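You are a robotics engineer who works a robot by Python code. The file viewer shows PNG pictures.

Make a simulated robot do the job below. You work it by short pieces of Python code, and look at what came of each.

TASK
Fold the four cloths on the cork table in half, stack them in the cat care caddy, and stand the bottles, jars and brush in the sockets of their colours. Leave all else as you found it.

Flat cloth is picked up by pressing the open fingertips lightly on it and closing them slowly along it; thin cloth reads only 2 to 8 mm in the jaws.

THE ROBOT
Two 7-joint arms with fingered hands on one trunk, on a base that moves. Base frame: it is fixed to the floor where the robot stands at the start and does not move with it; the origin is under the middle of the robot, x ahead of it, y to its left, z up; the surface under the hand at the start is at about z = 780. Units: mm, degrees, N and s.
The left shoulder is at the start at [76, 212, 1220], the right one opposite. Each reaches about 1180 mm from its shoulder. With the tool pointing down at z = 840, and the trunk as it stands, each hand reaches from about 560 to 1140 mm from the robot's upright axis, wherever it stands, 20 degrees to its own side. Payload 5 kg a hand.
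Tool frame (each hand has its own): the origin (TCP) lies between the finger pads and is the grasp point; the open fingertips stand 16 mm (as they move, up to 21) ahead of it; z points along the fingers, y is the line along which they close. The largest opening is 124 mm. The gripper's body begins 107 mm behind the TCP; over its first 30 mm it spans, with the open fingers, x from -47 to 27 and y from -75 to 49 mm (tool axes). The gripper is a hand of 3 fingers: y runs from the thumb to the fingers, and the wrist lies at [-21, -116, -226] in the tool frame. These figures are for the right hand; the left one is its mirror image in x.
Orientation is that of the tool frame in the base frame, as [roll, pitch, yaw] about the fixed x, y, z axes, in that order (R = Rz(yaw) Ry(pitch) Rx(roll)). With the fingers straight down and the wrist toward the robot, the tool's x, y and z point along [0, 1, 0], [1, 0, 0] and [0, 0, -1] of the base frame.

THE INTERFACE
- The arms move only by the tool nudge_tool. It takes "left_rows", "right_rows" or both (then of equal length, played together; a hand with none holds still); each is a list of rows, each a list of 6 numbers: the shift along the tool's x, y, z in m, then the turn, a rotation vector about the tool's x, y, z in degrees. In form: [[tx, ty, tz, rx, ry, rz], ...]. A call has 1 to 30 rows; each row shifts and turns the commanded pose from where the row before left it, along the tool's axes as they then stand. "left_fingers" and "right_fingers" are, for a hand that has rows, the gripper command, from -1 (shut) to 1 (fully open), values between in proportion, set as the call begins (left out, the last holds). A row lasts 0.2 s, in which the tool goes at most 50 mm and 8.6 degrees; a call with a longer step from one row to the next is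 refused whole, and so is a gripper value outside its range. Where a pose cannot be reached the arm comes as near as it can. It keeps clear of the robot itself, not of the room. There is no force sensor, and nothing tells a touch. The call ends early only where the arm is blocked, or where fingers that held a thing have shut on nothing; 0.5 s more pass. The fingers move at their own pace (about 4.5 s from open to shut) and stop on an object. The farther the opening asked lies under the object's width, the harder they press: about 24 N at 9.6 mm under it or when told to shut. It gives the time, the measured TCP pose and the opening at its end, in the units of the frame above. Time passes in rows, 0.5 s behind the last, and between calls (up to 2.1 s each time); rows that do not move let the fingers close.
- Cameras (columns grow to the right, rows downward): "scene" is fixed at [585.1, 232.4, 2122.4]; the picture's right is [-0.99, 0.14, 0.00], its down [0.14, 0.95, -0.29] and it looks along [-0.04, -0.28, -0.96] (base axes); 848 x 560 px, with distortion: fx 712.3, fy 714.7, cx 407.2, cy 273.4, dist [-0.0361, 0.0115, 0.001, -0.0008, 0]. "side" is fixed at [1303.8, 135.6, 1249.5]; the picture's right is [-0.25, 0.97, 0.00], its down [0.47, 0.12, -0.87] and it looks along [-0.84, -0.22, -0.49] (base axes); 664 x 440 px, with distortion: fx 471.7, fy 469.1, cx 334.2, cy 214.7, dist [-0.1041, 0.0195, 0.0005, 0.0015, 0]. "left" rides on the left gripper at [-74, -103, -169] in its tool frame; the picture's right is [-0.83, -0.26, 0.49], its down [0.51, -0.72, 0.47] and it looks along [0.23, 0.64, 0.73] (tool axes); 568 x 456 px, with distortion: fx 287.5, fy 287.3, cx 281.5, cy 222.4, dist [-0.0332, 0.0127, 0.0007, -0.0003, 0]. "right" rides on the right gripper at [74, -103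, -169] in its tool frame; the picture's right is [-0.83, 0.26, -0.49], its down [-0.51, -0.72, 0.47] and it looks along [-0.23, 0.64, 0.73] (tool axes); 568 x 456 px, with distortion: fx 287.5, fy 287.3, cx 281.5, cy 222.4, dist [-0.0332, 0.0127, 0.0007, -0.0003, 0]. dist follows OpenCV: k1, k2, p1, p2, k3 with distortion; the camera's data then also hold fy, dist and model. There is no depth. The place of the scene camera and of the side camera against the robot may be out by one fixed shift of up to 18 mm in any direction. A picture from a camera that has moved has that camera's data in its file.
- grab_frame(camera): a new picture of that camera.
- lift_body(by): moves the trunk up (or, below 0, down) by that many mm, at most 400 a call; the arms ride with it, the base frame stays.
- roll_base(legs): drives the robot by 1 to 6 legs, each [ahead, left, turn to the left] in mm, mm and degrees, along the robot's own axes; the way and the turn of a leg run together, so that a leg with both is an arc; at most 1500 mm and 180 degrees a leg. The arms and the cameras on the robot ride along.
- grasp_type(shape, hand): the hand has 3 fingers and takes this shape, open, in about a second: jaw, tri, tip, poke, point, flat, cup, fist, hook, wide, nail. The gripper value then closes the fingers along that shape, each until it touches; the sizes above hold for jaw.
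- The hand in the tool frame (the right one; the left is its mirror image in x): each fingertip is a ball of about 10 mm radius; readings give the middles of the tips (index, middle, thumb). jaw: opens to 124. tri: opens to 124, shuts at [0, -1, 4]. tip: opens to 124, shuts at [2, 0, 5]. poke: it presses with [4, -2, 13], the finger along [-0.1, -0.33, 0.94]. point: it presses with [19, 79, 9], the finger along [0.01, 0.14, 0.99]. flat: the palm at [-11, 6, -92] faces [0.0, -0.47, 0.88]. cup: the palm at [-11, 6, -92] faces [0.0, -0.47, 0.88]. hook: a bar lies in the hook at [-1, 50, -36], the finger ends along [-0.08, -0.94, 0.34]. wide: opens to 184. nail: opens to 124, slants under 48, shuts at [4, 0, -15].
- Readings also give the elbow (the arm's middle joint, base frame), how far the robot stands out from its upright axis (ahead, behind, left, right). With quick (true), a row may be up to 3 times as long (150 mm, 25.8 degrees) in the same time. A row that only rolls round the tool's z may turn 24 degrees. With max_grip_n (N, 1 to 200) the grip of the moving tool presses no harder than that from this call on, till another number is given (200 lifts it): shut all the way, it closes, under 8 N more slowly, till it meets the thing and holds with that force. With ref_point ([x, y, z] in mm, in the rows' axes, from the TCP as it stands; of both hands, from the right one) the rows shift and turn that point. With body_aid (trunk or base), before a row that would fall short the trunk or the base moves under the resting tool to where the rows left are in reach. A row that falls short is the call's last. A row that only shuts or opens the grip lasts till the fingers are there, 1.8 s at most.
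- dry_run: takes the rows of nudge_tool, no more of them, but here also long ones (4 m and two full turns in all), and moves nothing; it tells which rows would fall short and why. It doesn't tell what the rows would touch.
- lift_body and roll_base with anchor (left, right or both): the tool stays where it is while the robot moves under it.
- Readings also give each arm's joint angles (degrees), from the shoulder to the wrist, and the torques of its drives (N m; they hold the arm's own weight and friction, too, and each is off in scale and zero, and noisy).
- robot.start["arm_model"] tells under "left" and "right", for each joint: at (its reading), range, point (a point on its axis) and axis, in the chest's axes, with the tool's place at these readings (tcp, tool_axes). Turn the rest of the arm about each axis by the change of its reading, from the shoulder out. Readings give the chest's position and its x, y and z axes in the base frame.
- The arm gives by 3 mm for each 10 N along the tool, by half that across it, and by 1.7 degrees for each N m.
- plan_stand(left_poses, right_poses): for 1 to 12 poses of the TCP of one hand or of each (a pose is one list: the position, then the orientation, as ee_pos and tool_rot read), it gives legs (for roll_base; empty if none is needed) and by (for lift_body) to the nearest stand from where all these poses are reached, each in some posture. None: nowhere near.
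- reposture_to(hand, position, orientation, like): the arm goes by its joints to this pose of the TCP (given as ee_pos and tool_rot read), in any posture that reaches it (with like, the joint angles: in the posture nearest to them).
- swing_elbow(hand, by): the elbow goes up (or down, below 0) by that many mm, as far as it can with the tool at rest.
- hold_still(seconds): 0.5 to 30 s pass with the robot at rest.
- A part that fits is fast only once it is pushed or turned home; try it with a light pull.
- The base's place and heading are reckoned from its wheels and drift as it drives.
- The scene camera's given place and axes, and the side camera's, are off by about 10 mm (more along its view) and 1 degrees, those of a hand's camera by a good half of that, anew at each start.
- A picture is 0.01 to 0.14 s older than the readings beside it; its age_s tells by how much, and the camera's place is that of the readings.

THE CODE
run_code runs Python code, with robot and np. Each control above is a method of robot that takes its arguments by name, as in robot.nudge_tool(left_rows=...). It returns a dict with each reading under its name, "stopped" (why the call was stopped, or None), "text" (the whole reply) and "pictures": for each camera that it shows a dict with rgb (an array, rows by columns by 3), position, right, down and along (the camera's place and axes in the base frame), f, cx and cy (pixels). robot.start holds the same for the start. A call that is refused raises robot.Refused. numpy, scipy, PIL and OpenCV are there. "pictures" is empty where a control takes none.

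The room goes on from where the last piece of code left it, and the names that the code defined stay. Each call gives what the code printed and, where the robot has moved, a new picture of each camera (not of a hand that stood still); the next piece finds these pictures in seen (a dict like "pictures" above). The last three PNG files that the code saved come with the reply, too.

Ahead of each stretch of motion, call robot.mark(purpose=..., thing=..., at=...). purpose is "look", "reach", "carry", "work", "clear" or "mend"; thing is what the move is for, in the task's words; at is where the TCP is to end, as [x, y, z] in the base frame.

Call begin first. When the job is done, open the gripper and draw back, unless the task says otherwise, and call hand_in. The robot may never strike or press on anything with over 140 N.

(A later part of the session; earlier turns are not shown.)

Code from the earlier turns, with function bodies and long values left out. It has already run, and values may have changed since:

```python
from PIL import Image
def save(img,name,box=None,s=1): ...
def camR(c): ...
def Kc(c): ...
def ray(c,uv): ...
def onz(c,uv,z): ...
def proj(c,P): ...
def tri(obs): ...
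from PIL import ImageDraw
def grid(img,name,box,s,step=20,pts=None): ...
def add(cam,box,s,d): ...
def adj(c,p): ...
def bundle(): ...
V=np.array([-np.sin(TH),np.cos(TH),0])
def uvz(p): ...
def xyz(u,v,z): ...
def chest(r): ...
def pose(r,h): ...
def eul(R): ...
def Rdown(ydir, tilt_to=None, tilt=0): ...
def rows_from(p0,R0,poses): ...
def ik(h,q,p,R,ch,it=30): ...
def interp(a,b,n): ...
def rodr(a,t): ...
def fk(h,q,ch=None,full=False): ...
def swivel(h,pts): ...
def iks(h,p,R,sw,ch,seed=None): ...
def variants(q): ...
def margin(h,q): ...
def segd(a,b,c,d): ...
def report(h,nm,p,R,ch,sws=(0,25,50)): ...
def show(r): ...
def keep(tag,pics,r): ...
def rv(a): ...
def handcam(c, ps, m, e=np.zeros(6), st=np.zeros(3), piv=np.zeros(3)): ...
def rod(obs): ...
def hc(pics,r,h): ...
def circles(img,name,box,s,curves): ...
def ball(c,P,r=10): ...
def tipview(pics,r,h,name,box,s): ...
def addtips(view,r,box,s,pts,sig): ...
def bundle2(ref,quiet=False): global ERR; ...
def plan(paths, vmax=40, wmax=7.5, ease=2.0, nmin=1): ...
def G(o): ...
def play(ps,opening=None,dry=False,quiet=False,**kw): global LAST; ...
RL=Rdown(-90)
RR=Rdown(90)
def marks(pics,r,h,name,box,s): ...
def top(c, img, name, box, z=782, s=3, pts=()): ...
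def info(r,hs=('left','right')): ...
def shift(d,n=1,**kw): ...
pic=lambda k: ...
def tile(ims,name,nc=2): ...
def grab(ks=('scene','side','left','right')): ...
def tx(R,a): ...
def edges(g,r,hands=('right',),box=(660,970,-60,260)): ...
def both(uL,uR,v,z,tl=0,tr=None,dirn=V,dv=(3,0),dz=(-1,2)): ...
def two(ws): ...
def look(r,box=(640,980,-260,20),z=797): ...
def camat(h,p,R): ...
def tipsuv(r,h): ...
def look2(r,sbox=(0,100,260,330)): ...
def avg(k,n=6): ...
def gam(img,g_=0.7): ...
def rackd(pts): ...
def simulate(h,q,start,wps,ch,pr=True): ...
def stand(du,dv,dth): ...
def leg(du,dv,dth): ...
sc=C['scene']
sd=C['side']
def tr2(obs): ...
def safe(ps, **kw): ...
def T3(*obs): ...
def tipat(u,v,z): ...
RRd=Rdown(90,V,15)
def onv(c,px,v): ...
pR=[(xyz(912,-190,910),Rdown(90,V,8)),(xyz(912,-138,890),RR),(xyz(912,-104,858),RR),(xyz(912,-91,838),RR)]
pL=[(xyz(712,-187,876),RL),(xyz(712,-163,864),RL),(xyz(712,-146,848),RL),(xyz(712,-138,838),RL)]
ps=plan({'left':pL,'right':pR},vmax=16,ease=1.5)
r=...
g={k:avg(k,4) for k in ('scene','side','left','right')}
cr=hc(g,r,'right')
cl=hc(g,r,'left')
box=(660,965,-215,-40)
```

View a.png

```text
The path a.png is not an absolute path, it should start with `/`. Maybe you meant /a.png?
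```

```python
tile([top(cr,g['right']['rgb'],None,box,z=795,s=3),top(cr,g['right']['rgb'],None,box,z=805,s=3),top(cl,gam(g['left']['rgb']),None,box,z=795,s=3),top(sc,g['scene']['rgb'],None,box,z=805,s=3)],'d.png',4)
import os; print(os.getcwd())
```

```text
/workdir/runs/start0
at 140 s; pictures: none, as the robot has not moved
```

```python
tile([top(cr,g['right']['rgb'],None,box,z=795,s=2.8),top(cr,g['right']['rgb'],None,box,z=805,s=2.8),top(cl,gam(g['left']['rgb']),None,box,z=795,s=2.8),top(sc,g['scene']['rgb'],None,box,z=805,s=2.8)],'a.png',4)
```

```text
at 140 s; pictures: a.png
```

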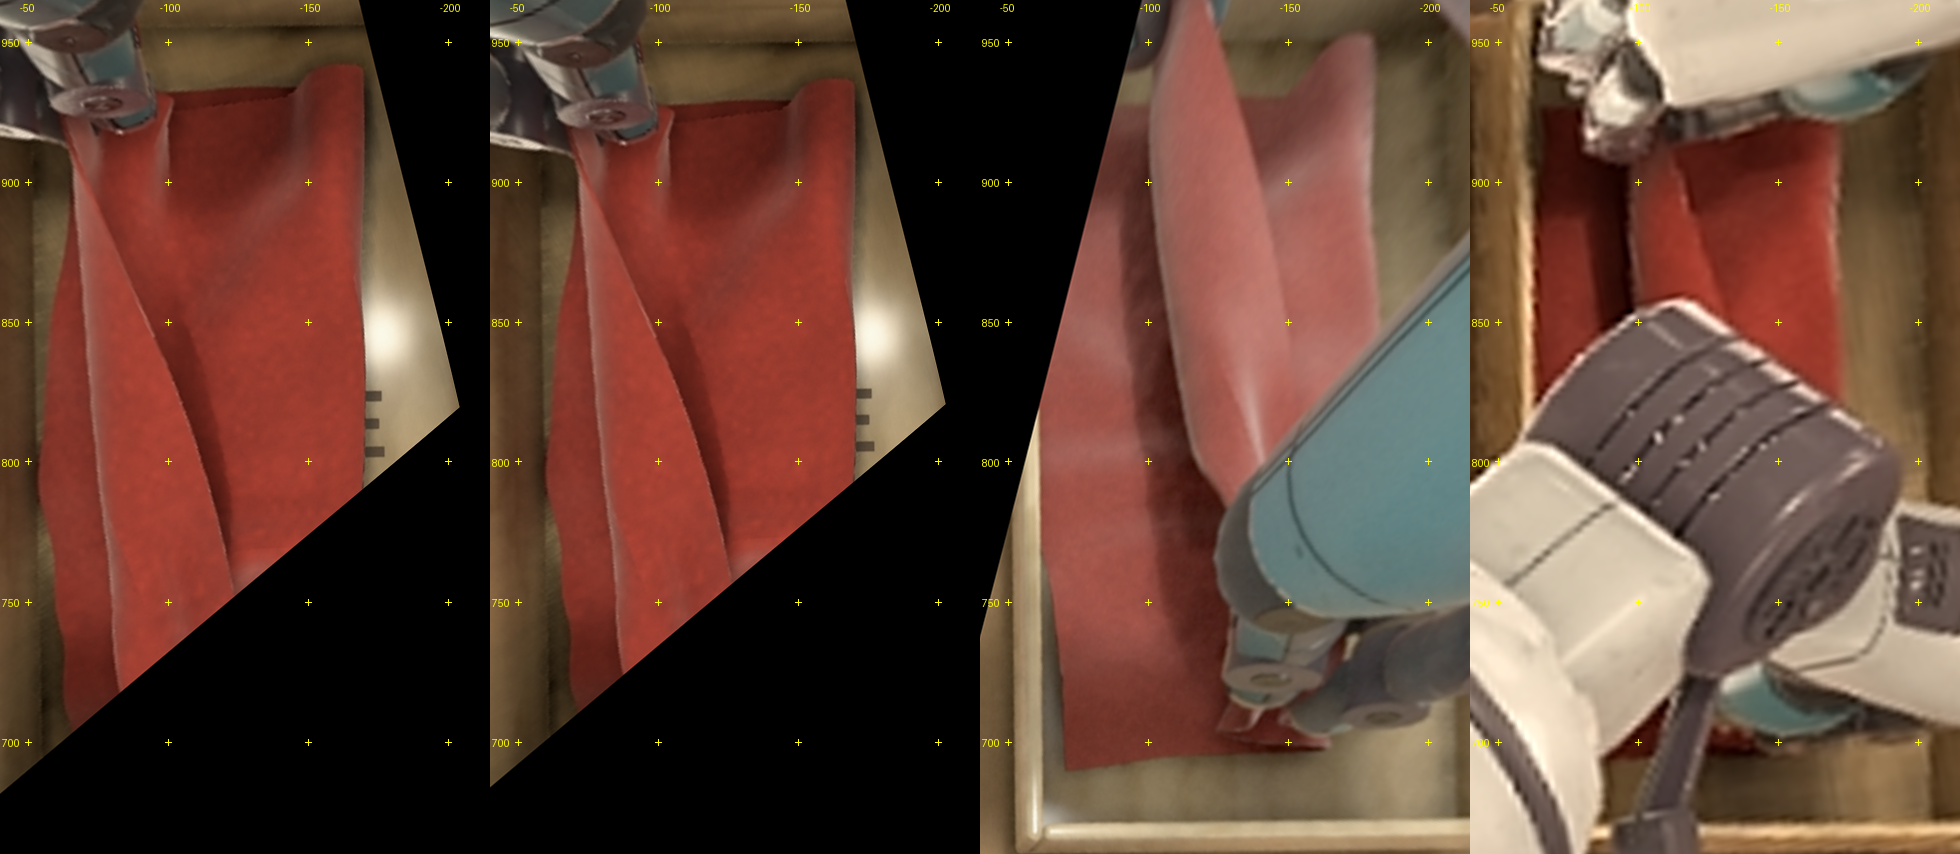

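```python
from scipy.optimize import minimize
def elast(L,hand,c=22,th0=None,N=44,clamp=None,kc=0.3):
    # free edge at x=0 on the floor, cloth runs to +x, folds back; hand=(x,h) of pad point
    ds=L/N
    if th0 is None: th0=np.clip((np.arange(N)*ds-105)/30,0,1)*2.0
    def f(th):
        cs,sn=np.cos(th)*ds,np.sin(th)*ds; x=np.cumsum(cs); z=np.cumsum(sn)
        k=np.diff(th); E=c**3/2*np.sum(k*k)/ds+ds*np.sum(z)
        gz=np.full(N,ds); gx=np.zeros(N); g=np.zeros(N); g[1:]+=c**3*k/ds; g[:-1]-=c**3*k/ds
        fl=np.where(np.arange(N)*ds>135,3.,0.); p=np.minimum(z-fl,0); E+=30*np.sum(p*p); gz+=60*p
        if hand is not None:
            ex,ez=x[-1]-hand[0],z[-1]-hand[1]; E+=200*(ex*ex+ez*ez); gx[-1]+=400*ex; gz[-1]+=400*ez
            if clamp is not None: e=th[-1]-clamp; E+=kc*c**3/2*e*e/ds; g[-1]+=kc*c**3*e/ds
        Gx=np.cumsum(gx[::-1])[::-1]; Gz=np.cumsum(gz[::-1])[::-1]
        return E,g-Gx*sn+Gz*cs
    th=minimize(f,th0,jac=True,method='BFGS',options=dict(maxiter=3000,gtol=1e-2)).x
    return np.r_[0,np.cumsum(np.cos(th)*ds)],np.r_[0,np.cumsum(np.sin(th)*ds)],th
for c in (18,22,26):
    x,z,th=elast(247,None,c,th0=np.clip((np.arange(44)*247/44-110)/30,0,1)*np.pi); print('free',c,x.max().round(),z.max().round(),x[-1].round())
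im=Image.new('RGB',(1600,1100),'white'); d=ImageDraw.Draw(im)
for row,(L,path) in enumerate([(222,[(124,111),(72,91),(50,72),(38,59),(26,39)]),(186,[(117,77),(93,65),(76,49),(68,39)])]):
  for col,c in enumerate((20,26)):
    th=None
    for hnd in path:
        x,z,th=elast(L,hnd,c,th,clamp=np.pi/2,kc=.15)
        i=np.argmax(x); j=i+np.argmax(z[i:i+8]); print(L,c,hnd,'crease %.0f'%x.max(),'low %.0f'%z[j:].min())
        d.line([(800*col+40+4*a,550*row+520-4*b) for a,b in zip(x,z)],fill='black',width=2)
im.save('a.png')
```

```text
free 18 147.0 16.0 58.0
free 22 148.0 20.0 64.0
free 26 150.0 24.0 70.0
222 20 (124, 111) crease 126 low 86
222 20 (72, 91) crease 121 low 39
222 20 (50, 72) crease 118 low 27
222 20 (38, 59) crease 112 low 16
222 20 (26, 39) crease 107 low 3
222 26 (124, 111) crease 128 low 86
222 26 (72, 91) crease 122 low 46
222 26 (50, 72) crease 120 low 36
222 26 (38, 59) crease 117 low 31
222 26 (26, 39) crease 113 low 17
186 20 (117, 77) crease 121 low 64
186 20 (93, 65) crease 120 low 43
186 20 (76, 49) crease 120 low 31
186 20 (68, 39) crease 119 low 25
186 26 (117, 77) crease 122 low 64
186 26 (93, 65) crease 121 low 44
186 26 (76, 49) crease 120 low 34
186 26 (68, 39) crease 118 low 30
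at 140 s; pictures: a.png
```

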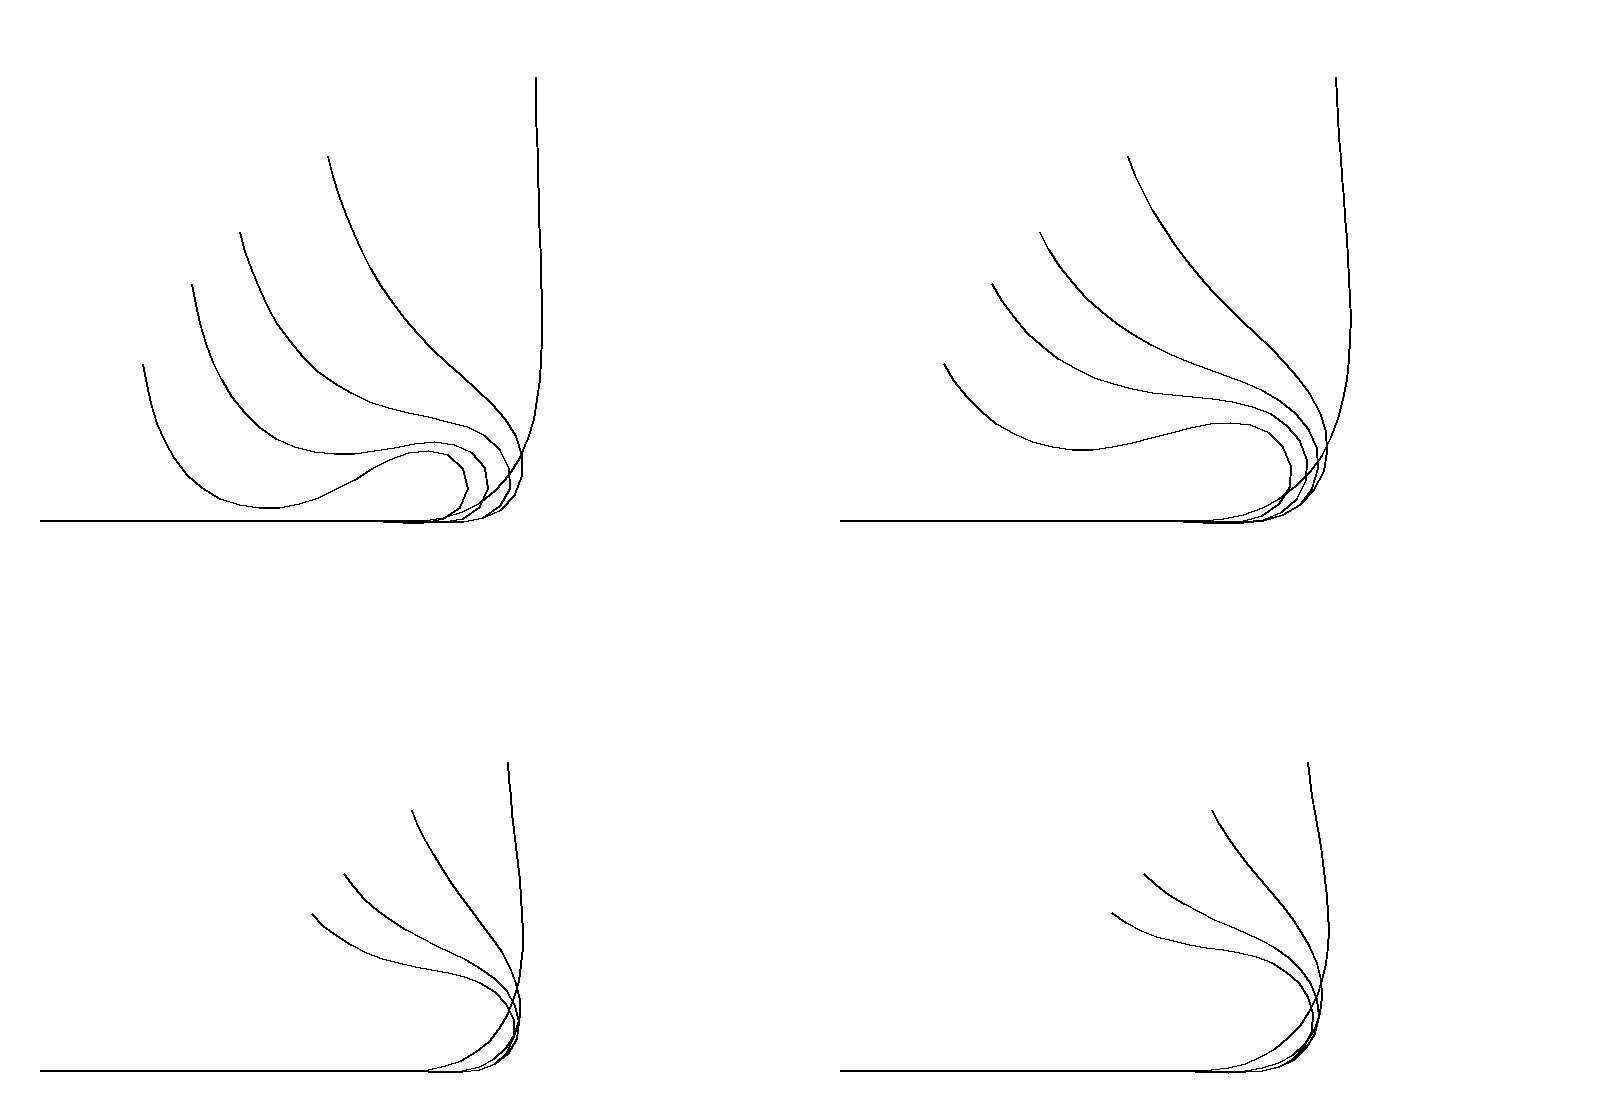

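```python
def lay(L,path,c=20,kc=.15,tot=245,draw=None):
    th=None;out=[]
    for hx,hz,cl_ in path:
        x,z,th=elast(L,(hx,hz),c,th,clamp=np.radians(cl_),kc=kc)
        i=np.argmax(x); j=i+np.argmax(z[i:i+6]); k=j+np.argmin(z[j:]); s=k*L/44
        out.append('(%d,%d,%d) cr %.0f low %.0f edge %.0f'%(hx,hz,cl_,x.max(),z[k],x[k]-(tot-s)+0.25*z[k]))
        if draw: draw(x,z)
    return out
im=Image.new('RGB',(1600,1100),'white'); d=ImageDraw.Draw(im)
def dr(col,row): return lambda x,z: d.line([(800*col+40+4*a,550*row+520-4*b) for a,b in zip(x,z)],fill='black',width=2)
for cl_,kc in ((45,1),(20,1),(45,.3)):
    print(cl_,kc,lay(186,[(117,77,cl_),(93,65,cl_),(76,49,cl_),(68,39,cl_)],kc=kc,c=19,draw=dr(0,0) if cl_==20 else None)[-2:])
print(lay(222,[(124,111,90),(72,91,90),(38,59,90),(26,39,90)],c=19,kc=.3)[-2:])
for e in [(40,34),(46,34),(52,34),(40,26),(34,20)]:
    print('R',lay(222,[(100,100,100),(72,80,110),(e[0]+14,55,110),(*e,110)],c=19,kc=.3,draw=dr(1,0) if e==(46,34) else None)[-2:])
for e in [(70,30),(80,30),(90,30),(76,22)]:
    print('L',lay(186,[(110,75,40),(100,55,50),(e[0]+8,42,50),(*e,50)],c=19,kc=1,draw=dr(1,1) if e==(80,30) else None)[-2:])
im.save('a.png')
```

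```text
45 1 ['(76,49,45) cr 116 low 22 edge 3', '(68,39,45) cr 113 low 16 edge -5']
20 1 ['(76,49,20) cr 113 low 21 edge -3', '(68,39,20) cr 110 low 15 edge -13']
45 0.3 ['(76,49,45) cr 118 low 23 edge 10', '(68,39,45) cr 117 low 20 edge 4']
['(38,59,90) cr 108 low 10 edge -15', '(26,39,90) cr 107 low 3 edge -18']
R ['(54,55,110) cr 124 low 19 edge 18', '(40,34,110) cr 117 low 3 edge 1']
R ['(60,55,110) cr 128 low 21 edge 26', '(46,34,110) cr 119 low 3 edge 6']
R ['(66,55,110) cr 131 low 22 edge 34', '(52,34,110) cr 123 low 3 edge 12']
R ['(54,55,110) cr 124 low 19 edge 18', '(40,26,110) cr 120 low 3 edge 7']
R ['(48,55,110) cr 119 low 16 edge 8', '(34,20,110) cr 119 low 3 edge 5']
L ['(78,42,50) cr 119 low 20 edge 8', '(70,30,50) cr 116 low 11 edge -1']
L ['(88,42,50) cr 124 low 21 edge 20', '(80,30,50) cr 122 low 13 edge 11']
L ['(98,42,50) cr 129 low 22 edge 30', '(90,30,50) cr 128 low 15 edge 23']
L ['(84,42,50) cr 122 low 20 edge 15', '(76,22,50) cr 120 low 6 edge 6']
at 140 s; pictures: a.png
```

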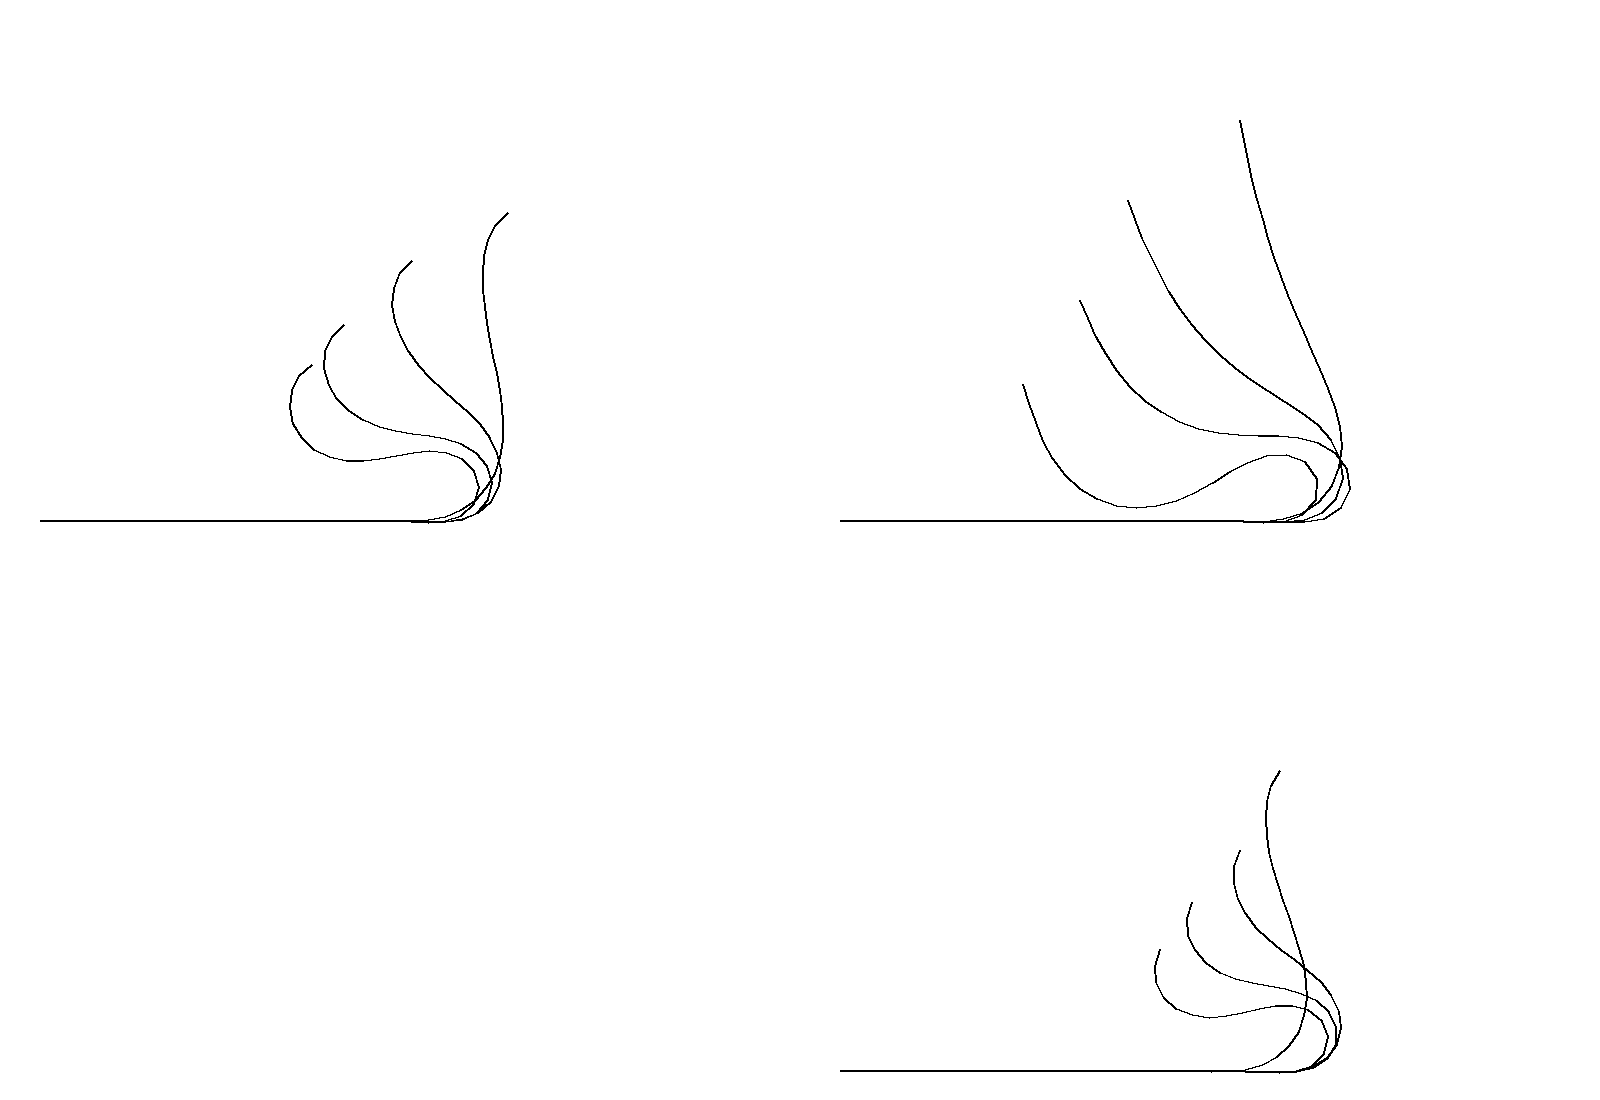

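```python
RRf=Rdown(90,-V,20); RLf=Rdown(-90,-V,25)
pR=[(xyz(912,-118,868),Rdown(90,-V,4)),(xyz(912,-158,892),Rdown(90,-V,10)),(xyz(912,-146,872),Rdown(90,-V,16)),(xyz(912,-126,850),RRf),(xyz(912,-113,832),RRf)]
pL=[(xyz(712,-160,858),Rdown(-90,-V,5)),(xyz(712,-190,872),Rdown(-90,-V,13)),(xyz(712,-182,856),Rdown(-90,-V,20)),(xyz(712,-167,840),RLf),(xyz(712,-157,827),RLf)]
ps=plan({'left':pL,'right':pR},vmax=15,ease=1.5)
print([round(np.linalg.norm(a[0]-b[0])) for a,b in zip(ps['left'],ps['right'])])
if play(ps,dry=True):
    robot.mark(purpose='mend',thing='red cloth',at=xyz(712,-157,827).tolist())
    r=safe(ps); info(r); g=look(r,(640,980,-260,80))
    cr=hc(g,r,'right'); cl=hc(g,r,'left')
    tile([top(cr,g['right']['rgb'],None,box,z=795,s=2.8),top(cr,g['right']['rgb'],None,box,z=805,s=2.8),top(cl,gam(g['left']['rgb']),None,box,z=795,s=2.8),top(sc,g['scene']['rgb'],None,box,z=805,s=2.8)],'c.png',4)
```

```text
[205, 205, 205, 204, 204, 204, 204, 204, 204, 204, 204, 205, 205]
dry 13 every row is in reach
t 143.4 stopped None base [30.6, -225.9, 11.5] chest [87.1, -213.7, 1231.7]
  left [ 711.9 -157.2  827.9] dev [-0.1 -0.2  0.9] [-0.2 -0.   0. ] open 0.0 q [89, 17, -79, 88, 117, -56, -68] elb [373. 301. 997.]
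  right [ 911.7 -113.4  831.6] dev [-0.3 -0.4 -0.4] [-0.1  0.1  0.2] open 0.0 q [107, 52, -90, 87, 92, -66, -28] elb [ 708. -520. 1159.]
  left cmd z 827.0 dev [-0.1 -0.2  0.9] rot [-0.2 -0.   0. ] op 0.0 [[-9.6, 3.2, 5.5], [14.7, -0.3, 4.0], [-1.6, -13.8, 3.1]] [25.4, -9.7, 20.74, 7.77, 1.23, 0.44, 0.69]
  right cmd z 832.0 dev [-0.3 -0.4 -0.4] rot [-0.1  0.1  0.2] op 0.0 [[4.2, 7.8, 6.1], [-16.0, 2.7, 5.3], [-2.5, -6.3, 4.3]] [35.46, 3.46, 16.69, 3.63, 0.34, 0.46, 0.02]
at 143 s; pictures: scene, right, left, side, a.png, b.png, c.png
```

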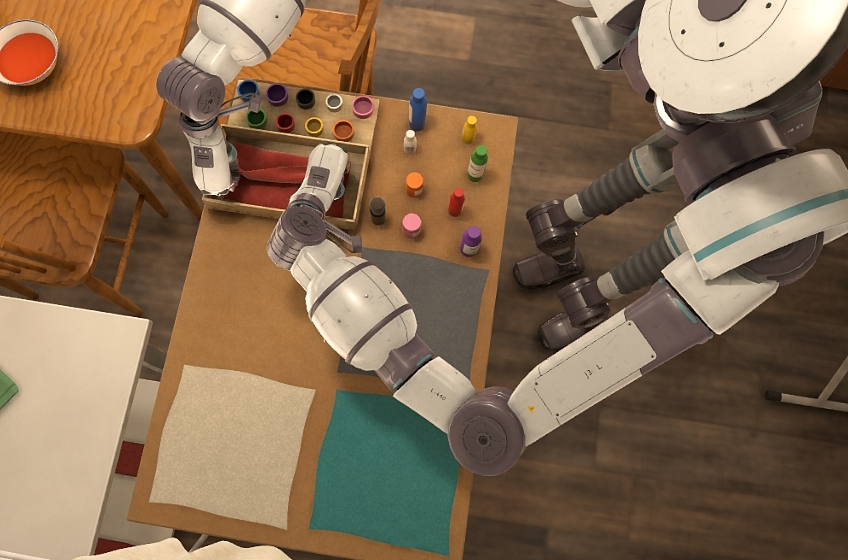

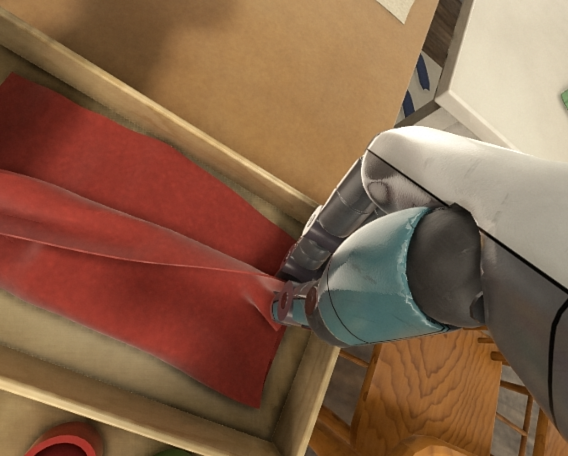

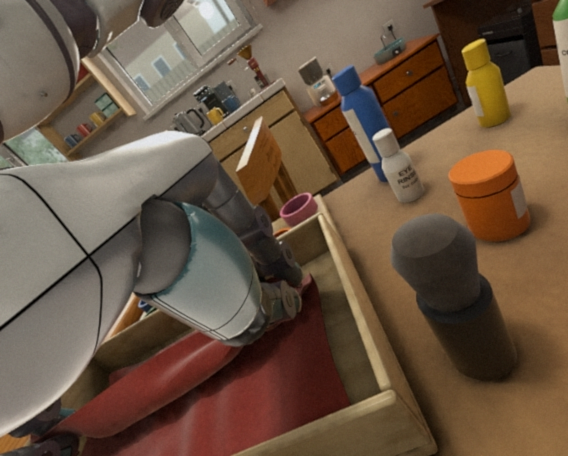

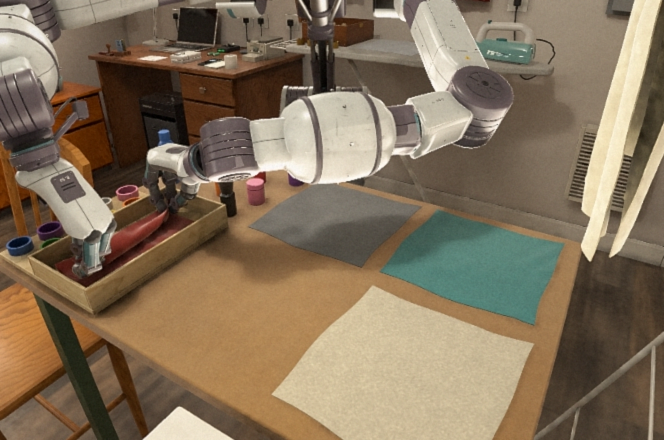

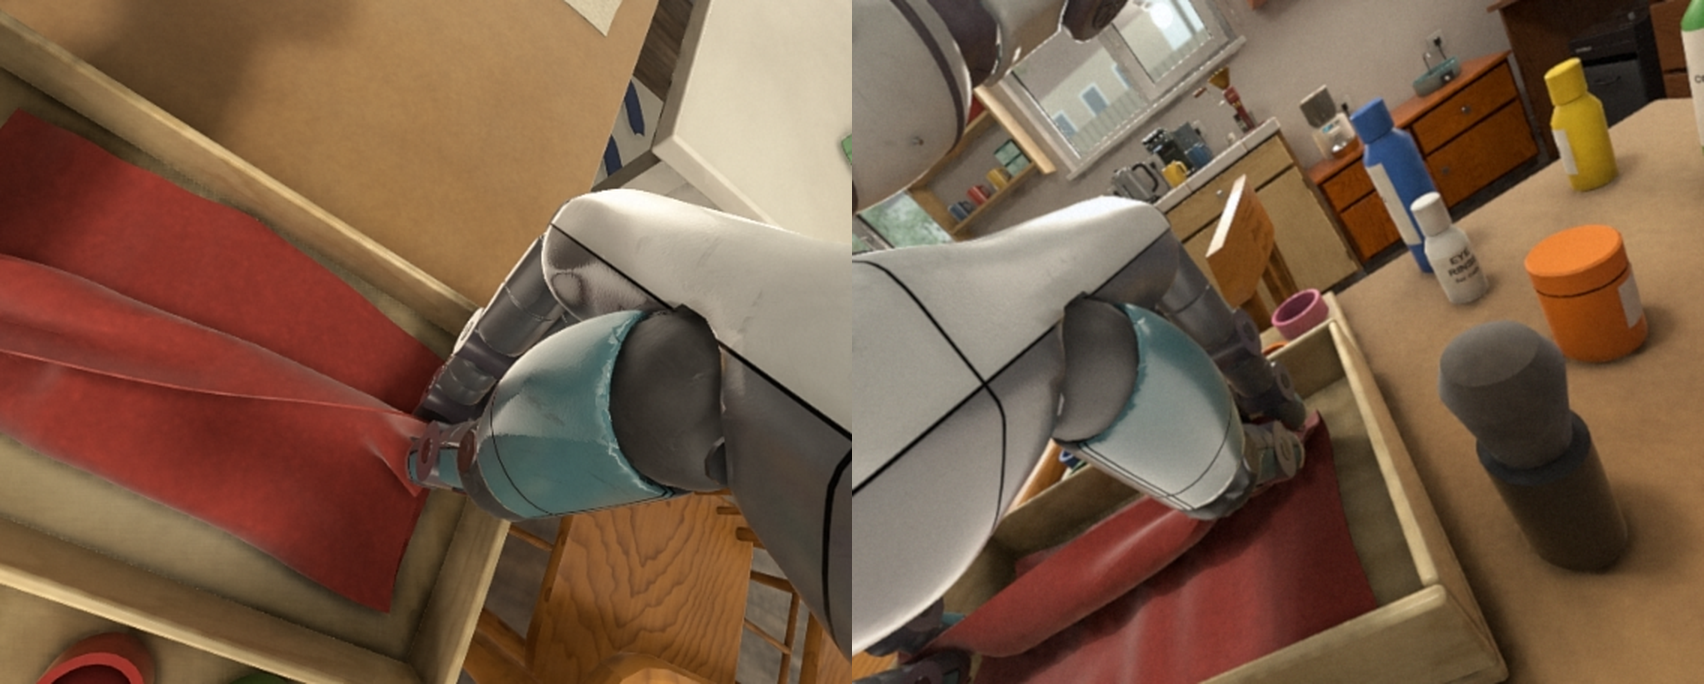

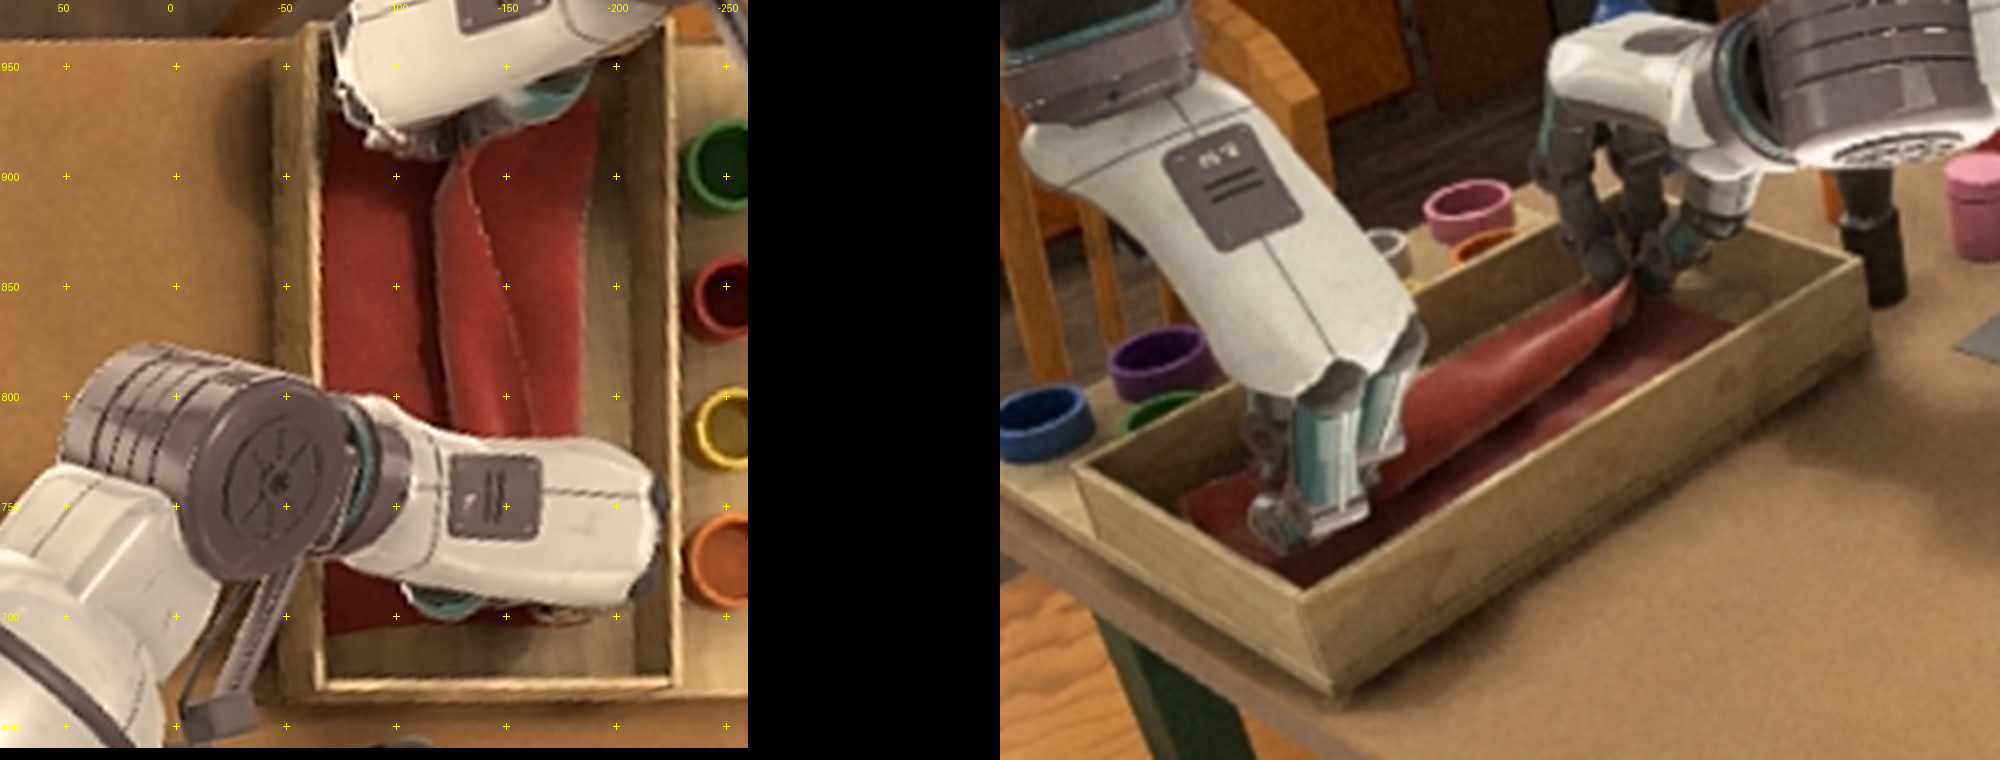

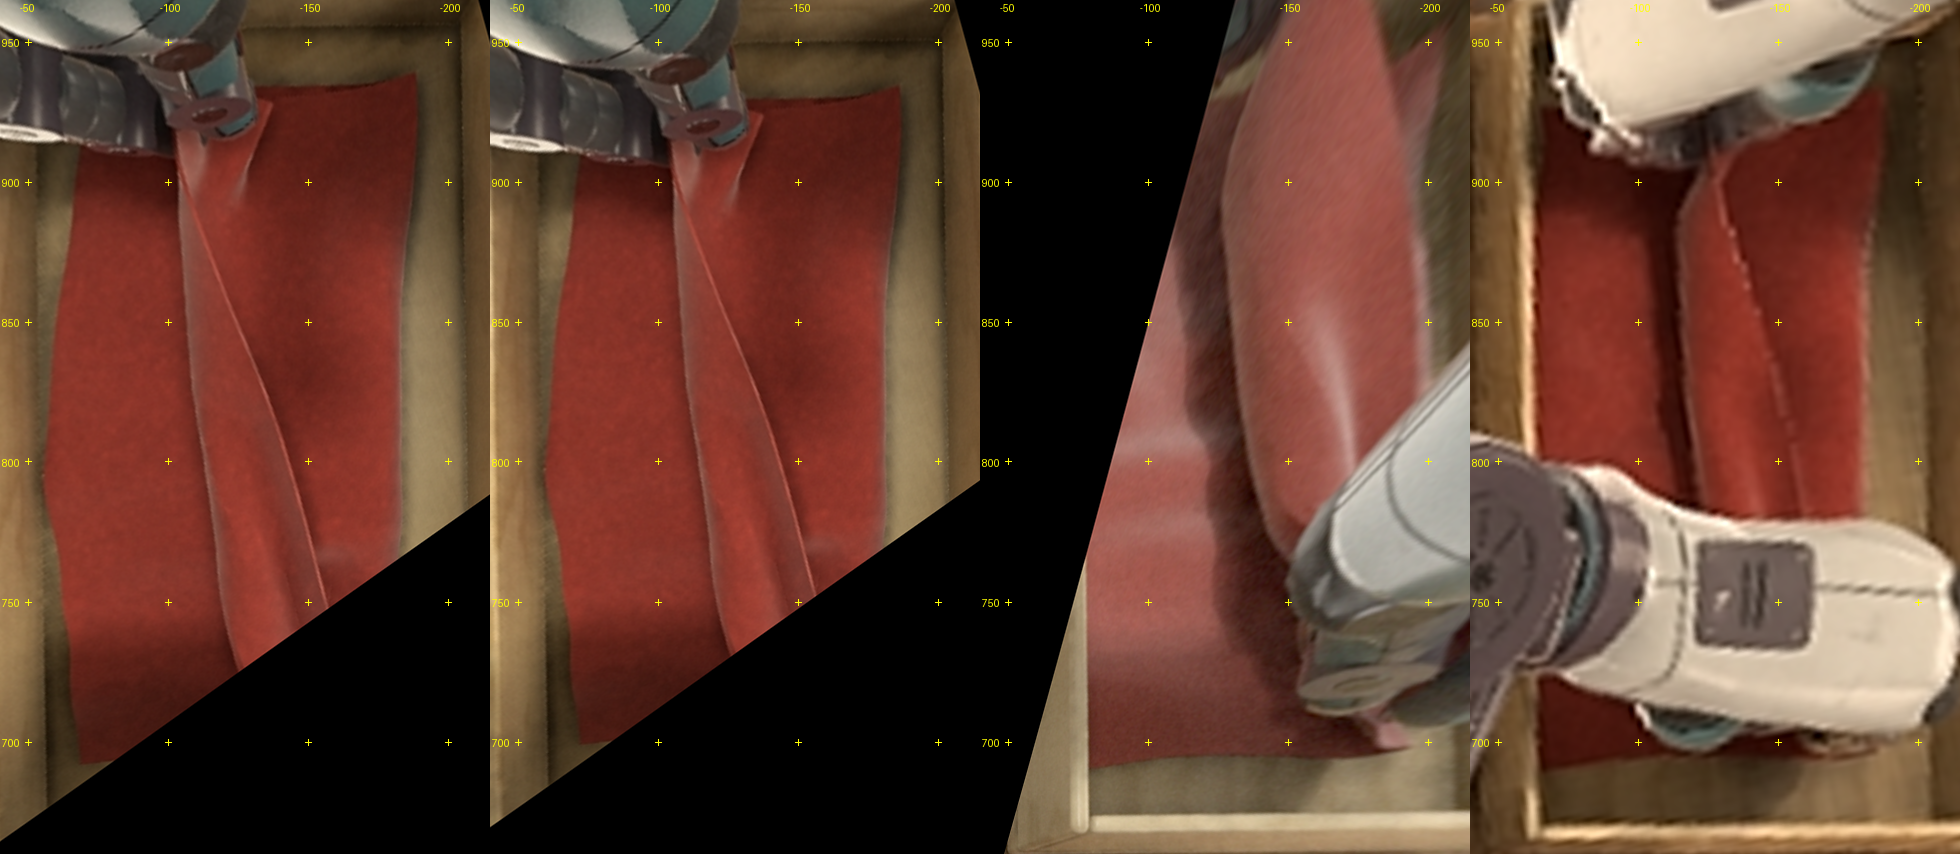

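```python
robot.mark(purpose='clear',thing='red cloth',at=xyz(712,-128,832).tolist())
ps=plan({'left':[(xyz(712,-142,826),RLf),(xyz(712,-128,832),Rdown(-90,-V,20))],'right':[(xyz(912,-106,831),RRf),(xyz(912,-102,836),Rdown(90,-V,16))]},vmax=6,ease=1,nmin=7)
r=safe(ps,opening={'left':42,'right':28}); info(r); g=look(r,(640,980,-260,80))
cr=hc(g,r,'right'); cl=hc(g,r,'left')
tile([top(cr,g['right']['rgb'],None,box,z=797,s=2.8),top(cl,gam(g['left']['rgb']),None,box,z=797,s=2.8),top(sc,g['scene']['rgb'],None,box,z=800,s=2.8)],'c.png',3)
```

```text
t 145.3 stopped None base [30.6, -225.9, 11.5] chest [87.0, -213.8, 1231.6]
  left [ 711.8 -128.4  832.5] dev [-0.2 -0.4  0.5] [ 0.1 -0.1 -0.1] open 42.2 q [92, 18, -80, 89, 114, -58, -65] elb [ 374.  317. 1019.]
  right [ 911.7 -102.3  835.6] dev [-0.3 -0.3 -0.4] [-0.3  0.1 -0.1] open 28.9 q [106, 53, -88, 87, 93, -63, -30] elb [ 706. -526. 1154.]
  left cmd z 832.0 dev [-0.2 -0.4  0.5] rot [ 0.1 -0.1 -0.1] op 42.2 [[-9.3, 30.6, 4.5], [16.3, 31.1, 4.7], [0.1, -31.7, 3.2]] [25.38, -8.79, 22.02, 6.18, 1.32, 0.45, 0.85]
  right cmd z 836.0 dev [-0.3 -0.3 -0.4] rot [-0.3  0.1 -0.1] op 28.9 [[7.5, 23.8, 5.0], [-15.7, 26.7, 5.1], [-1.0, -24.8, 3.6]] [34.86, 2.44, 16.89, 4.61, 0.96, 0.92, 0.13]
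at 145 s; pictures: scene, right, left, side, a.png, b.png, c.png
```

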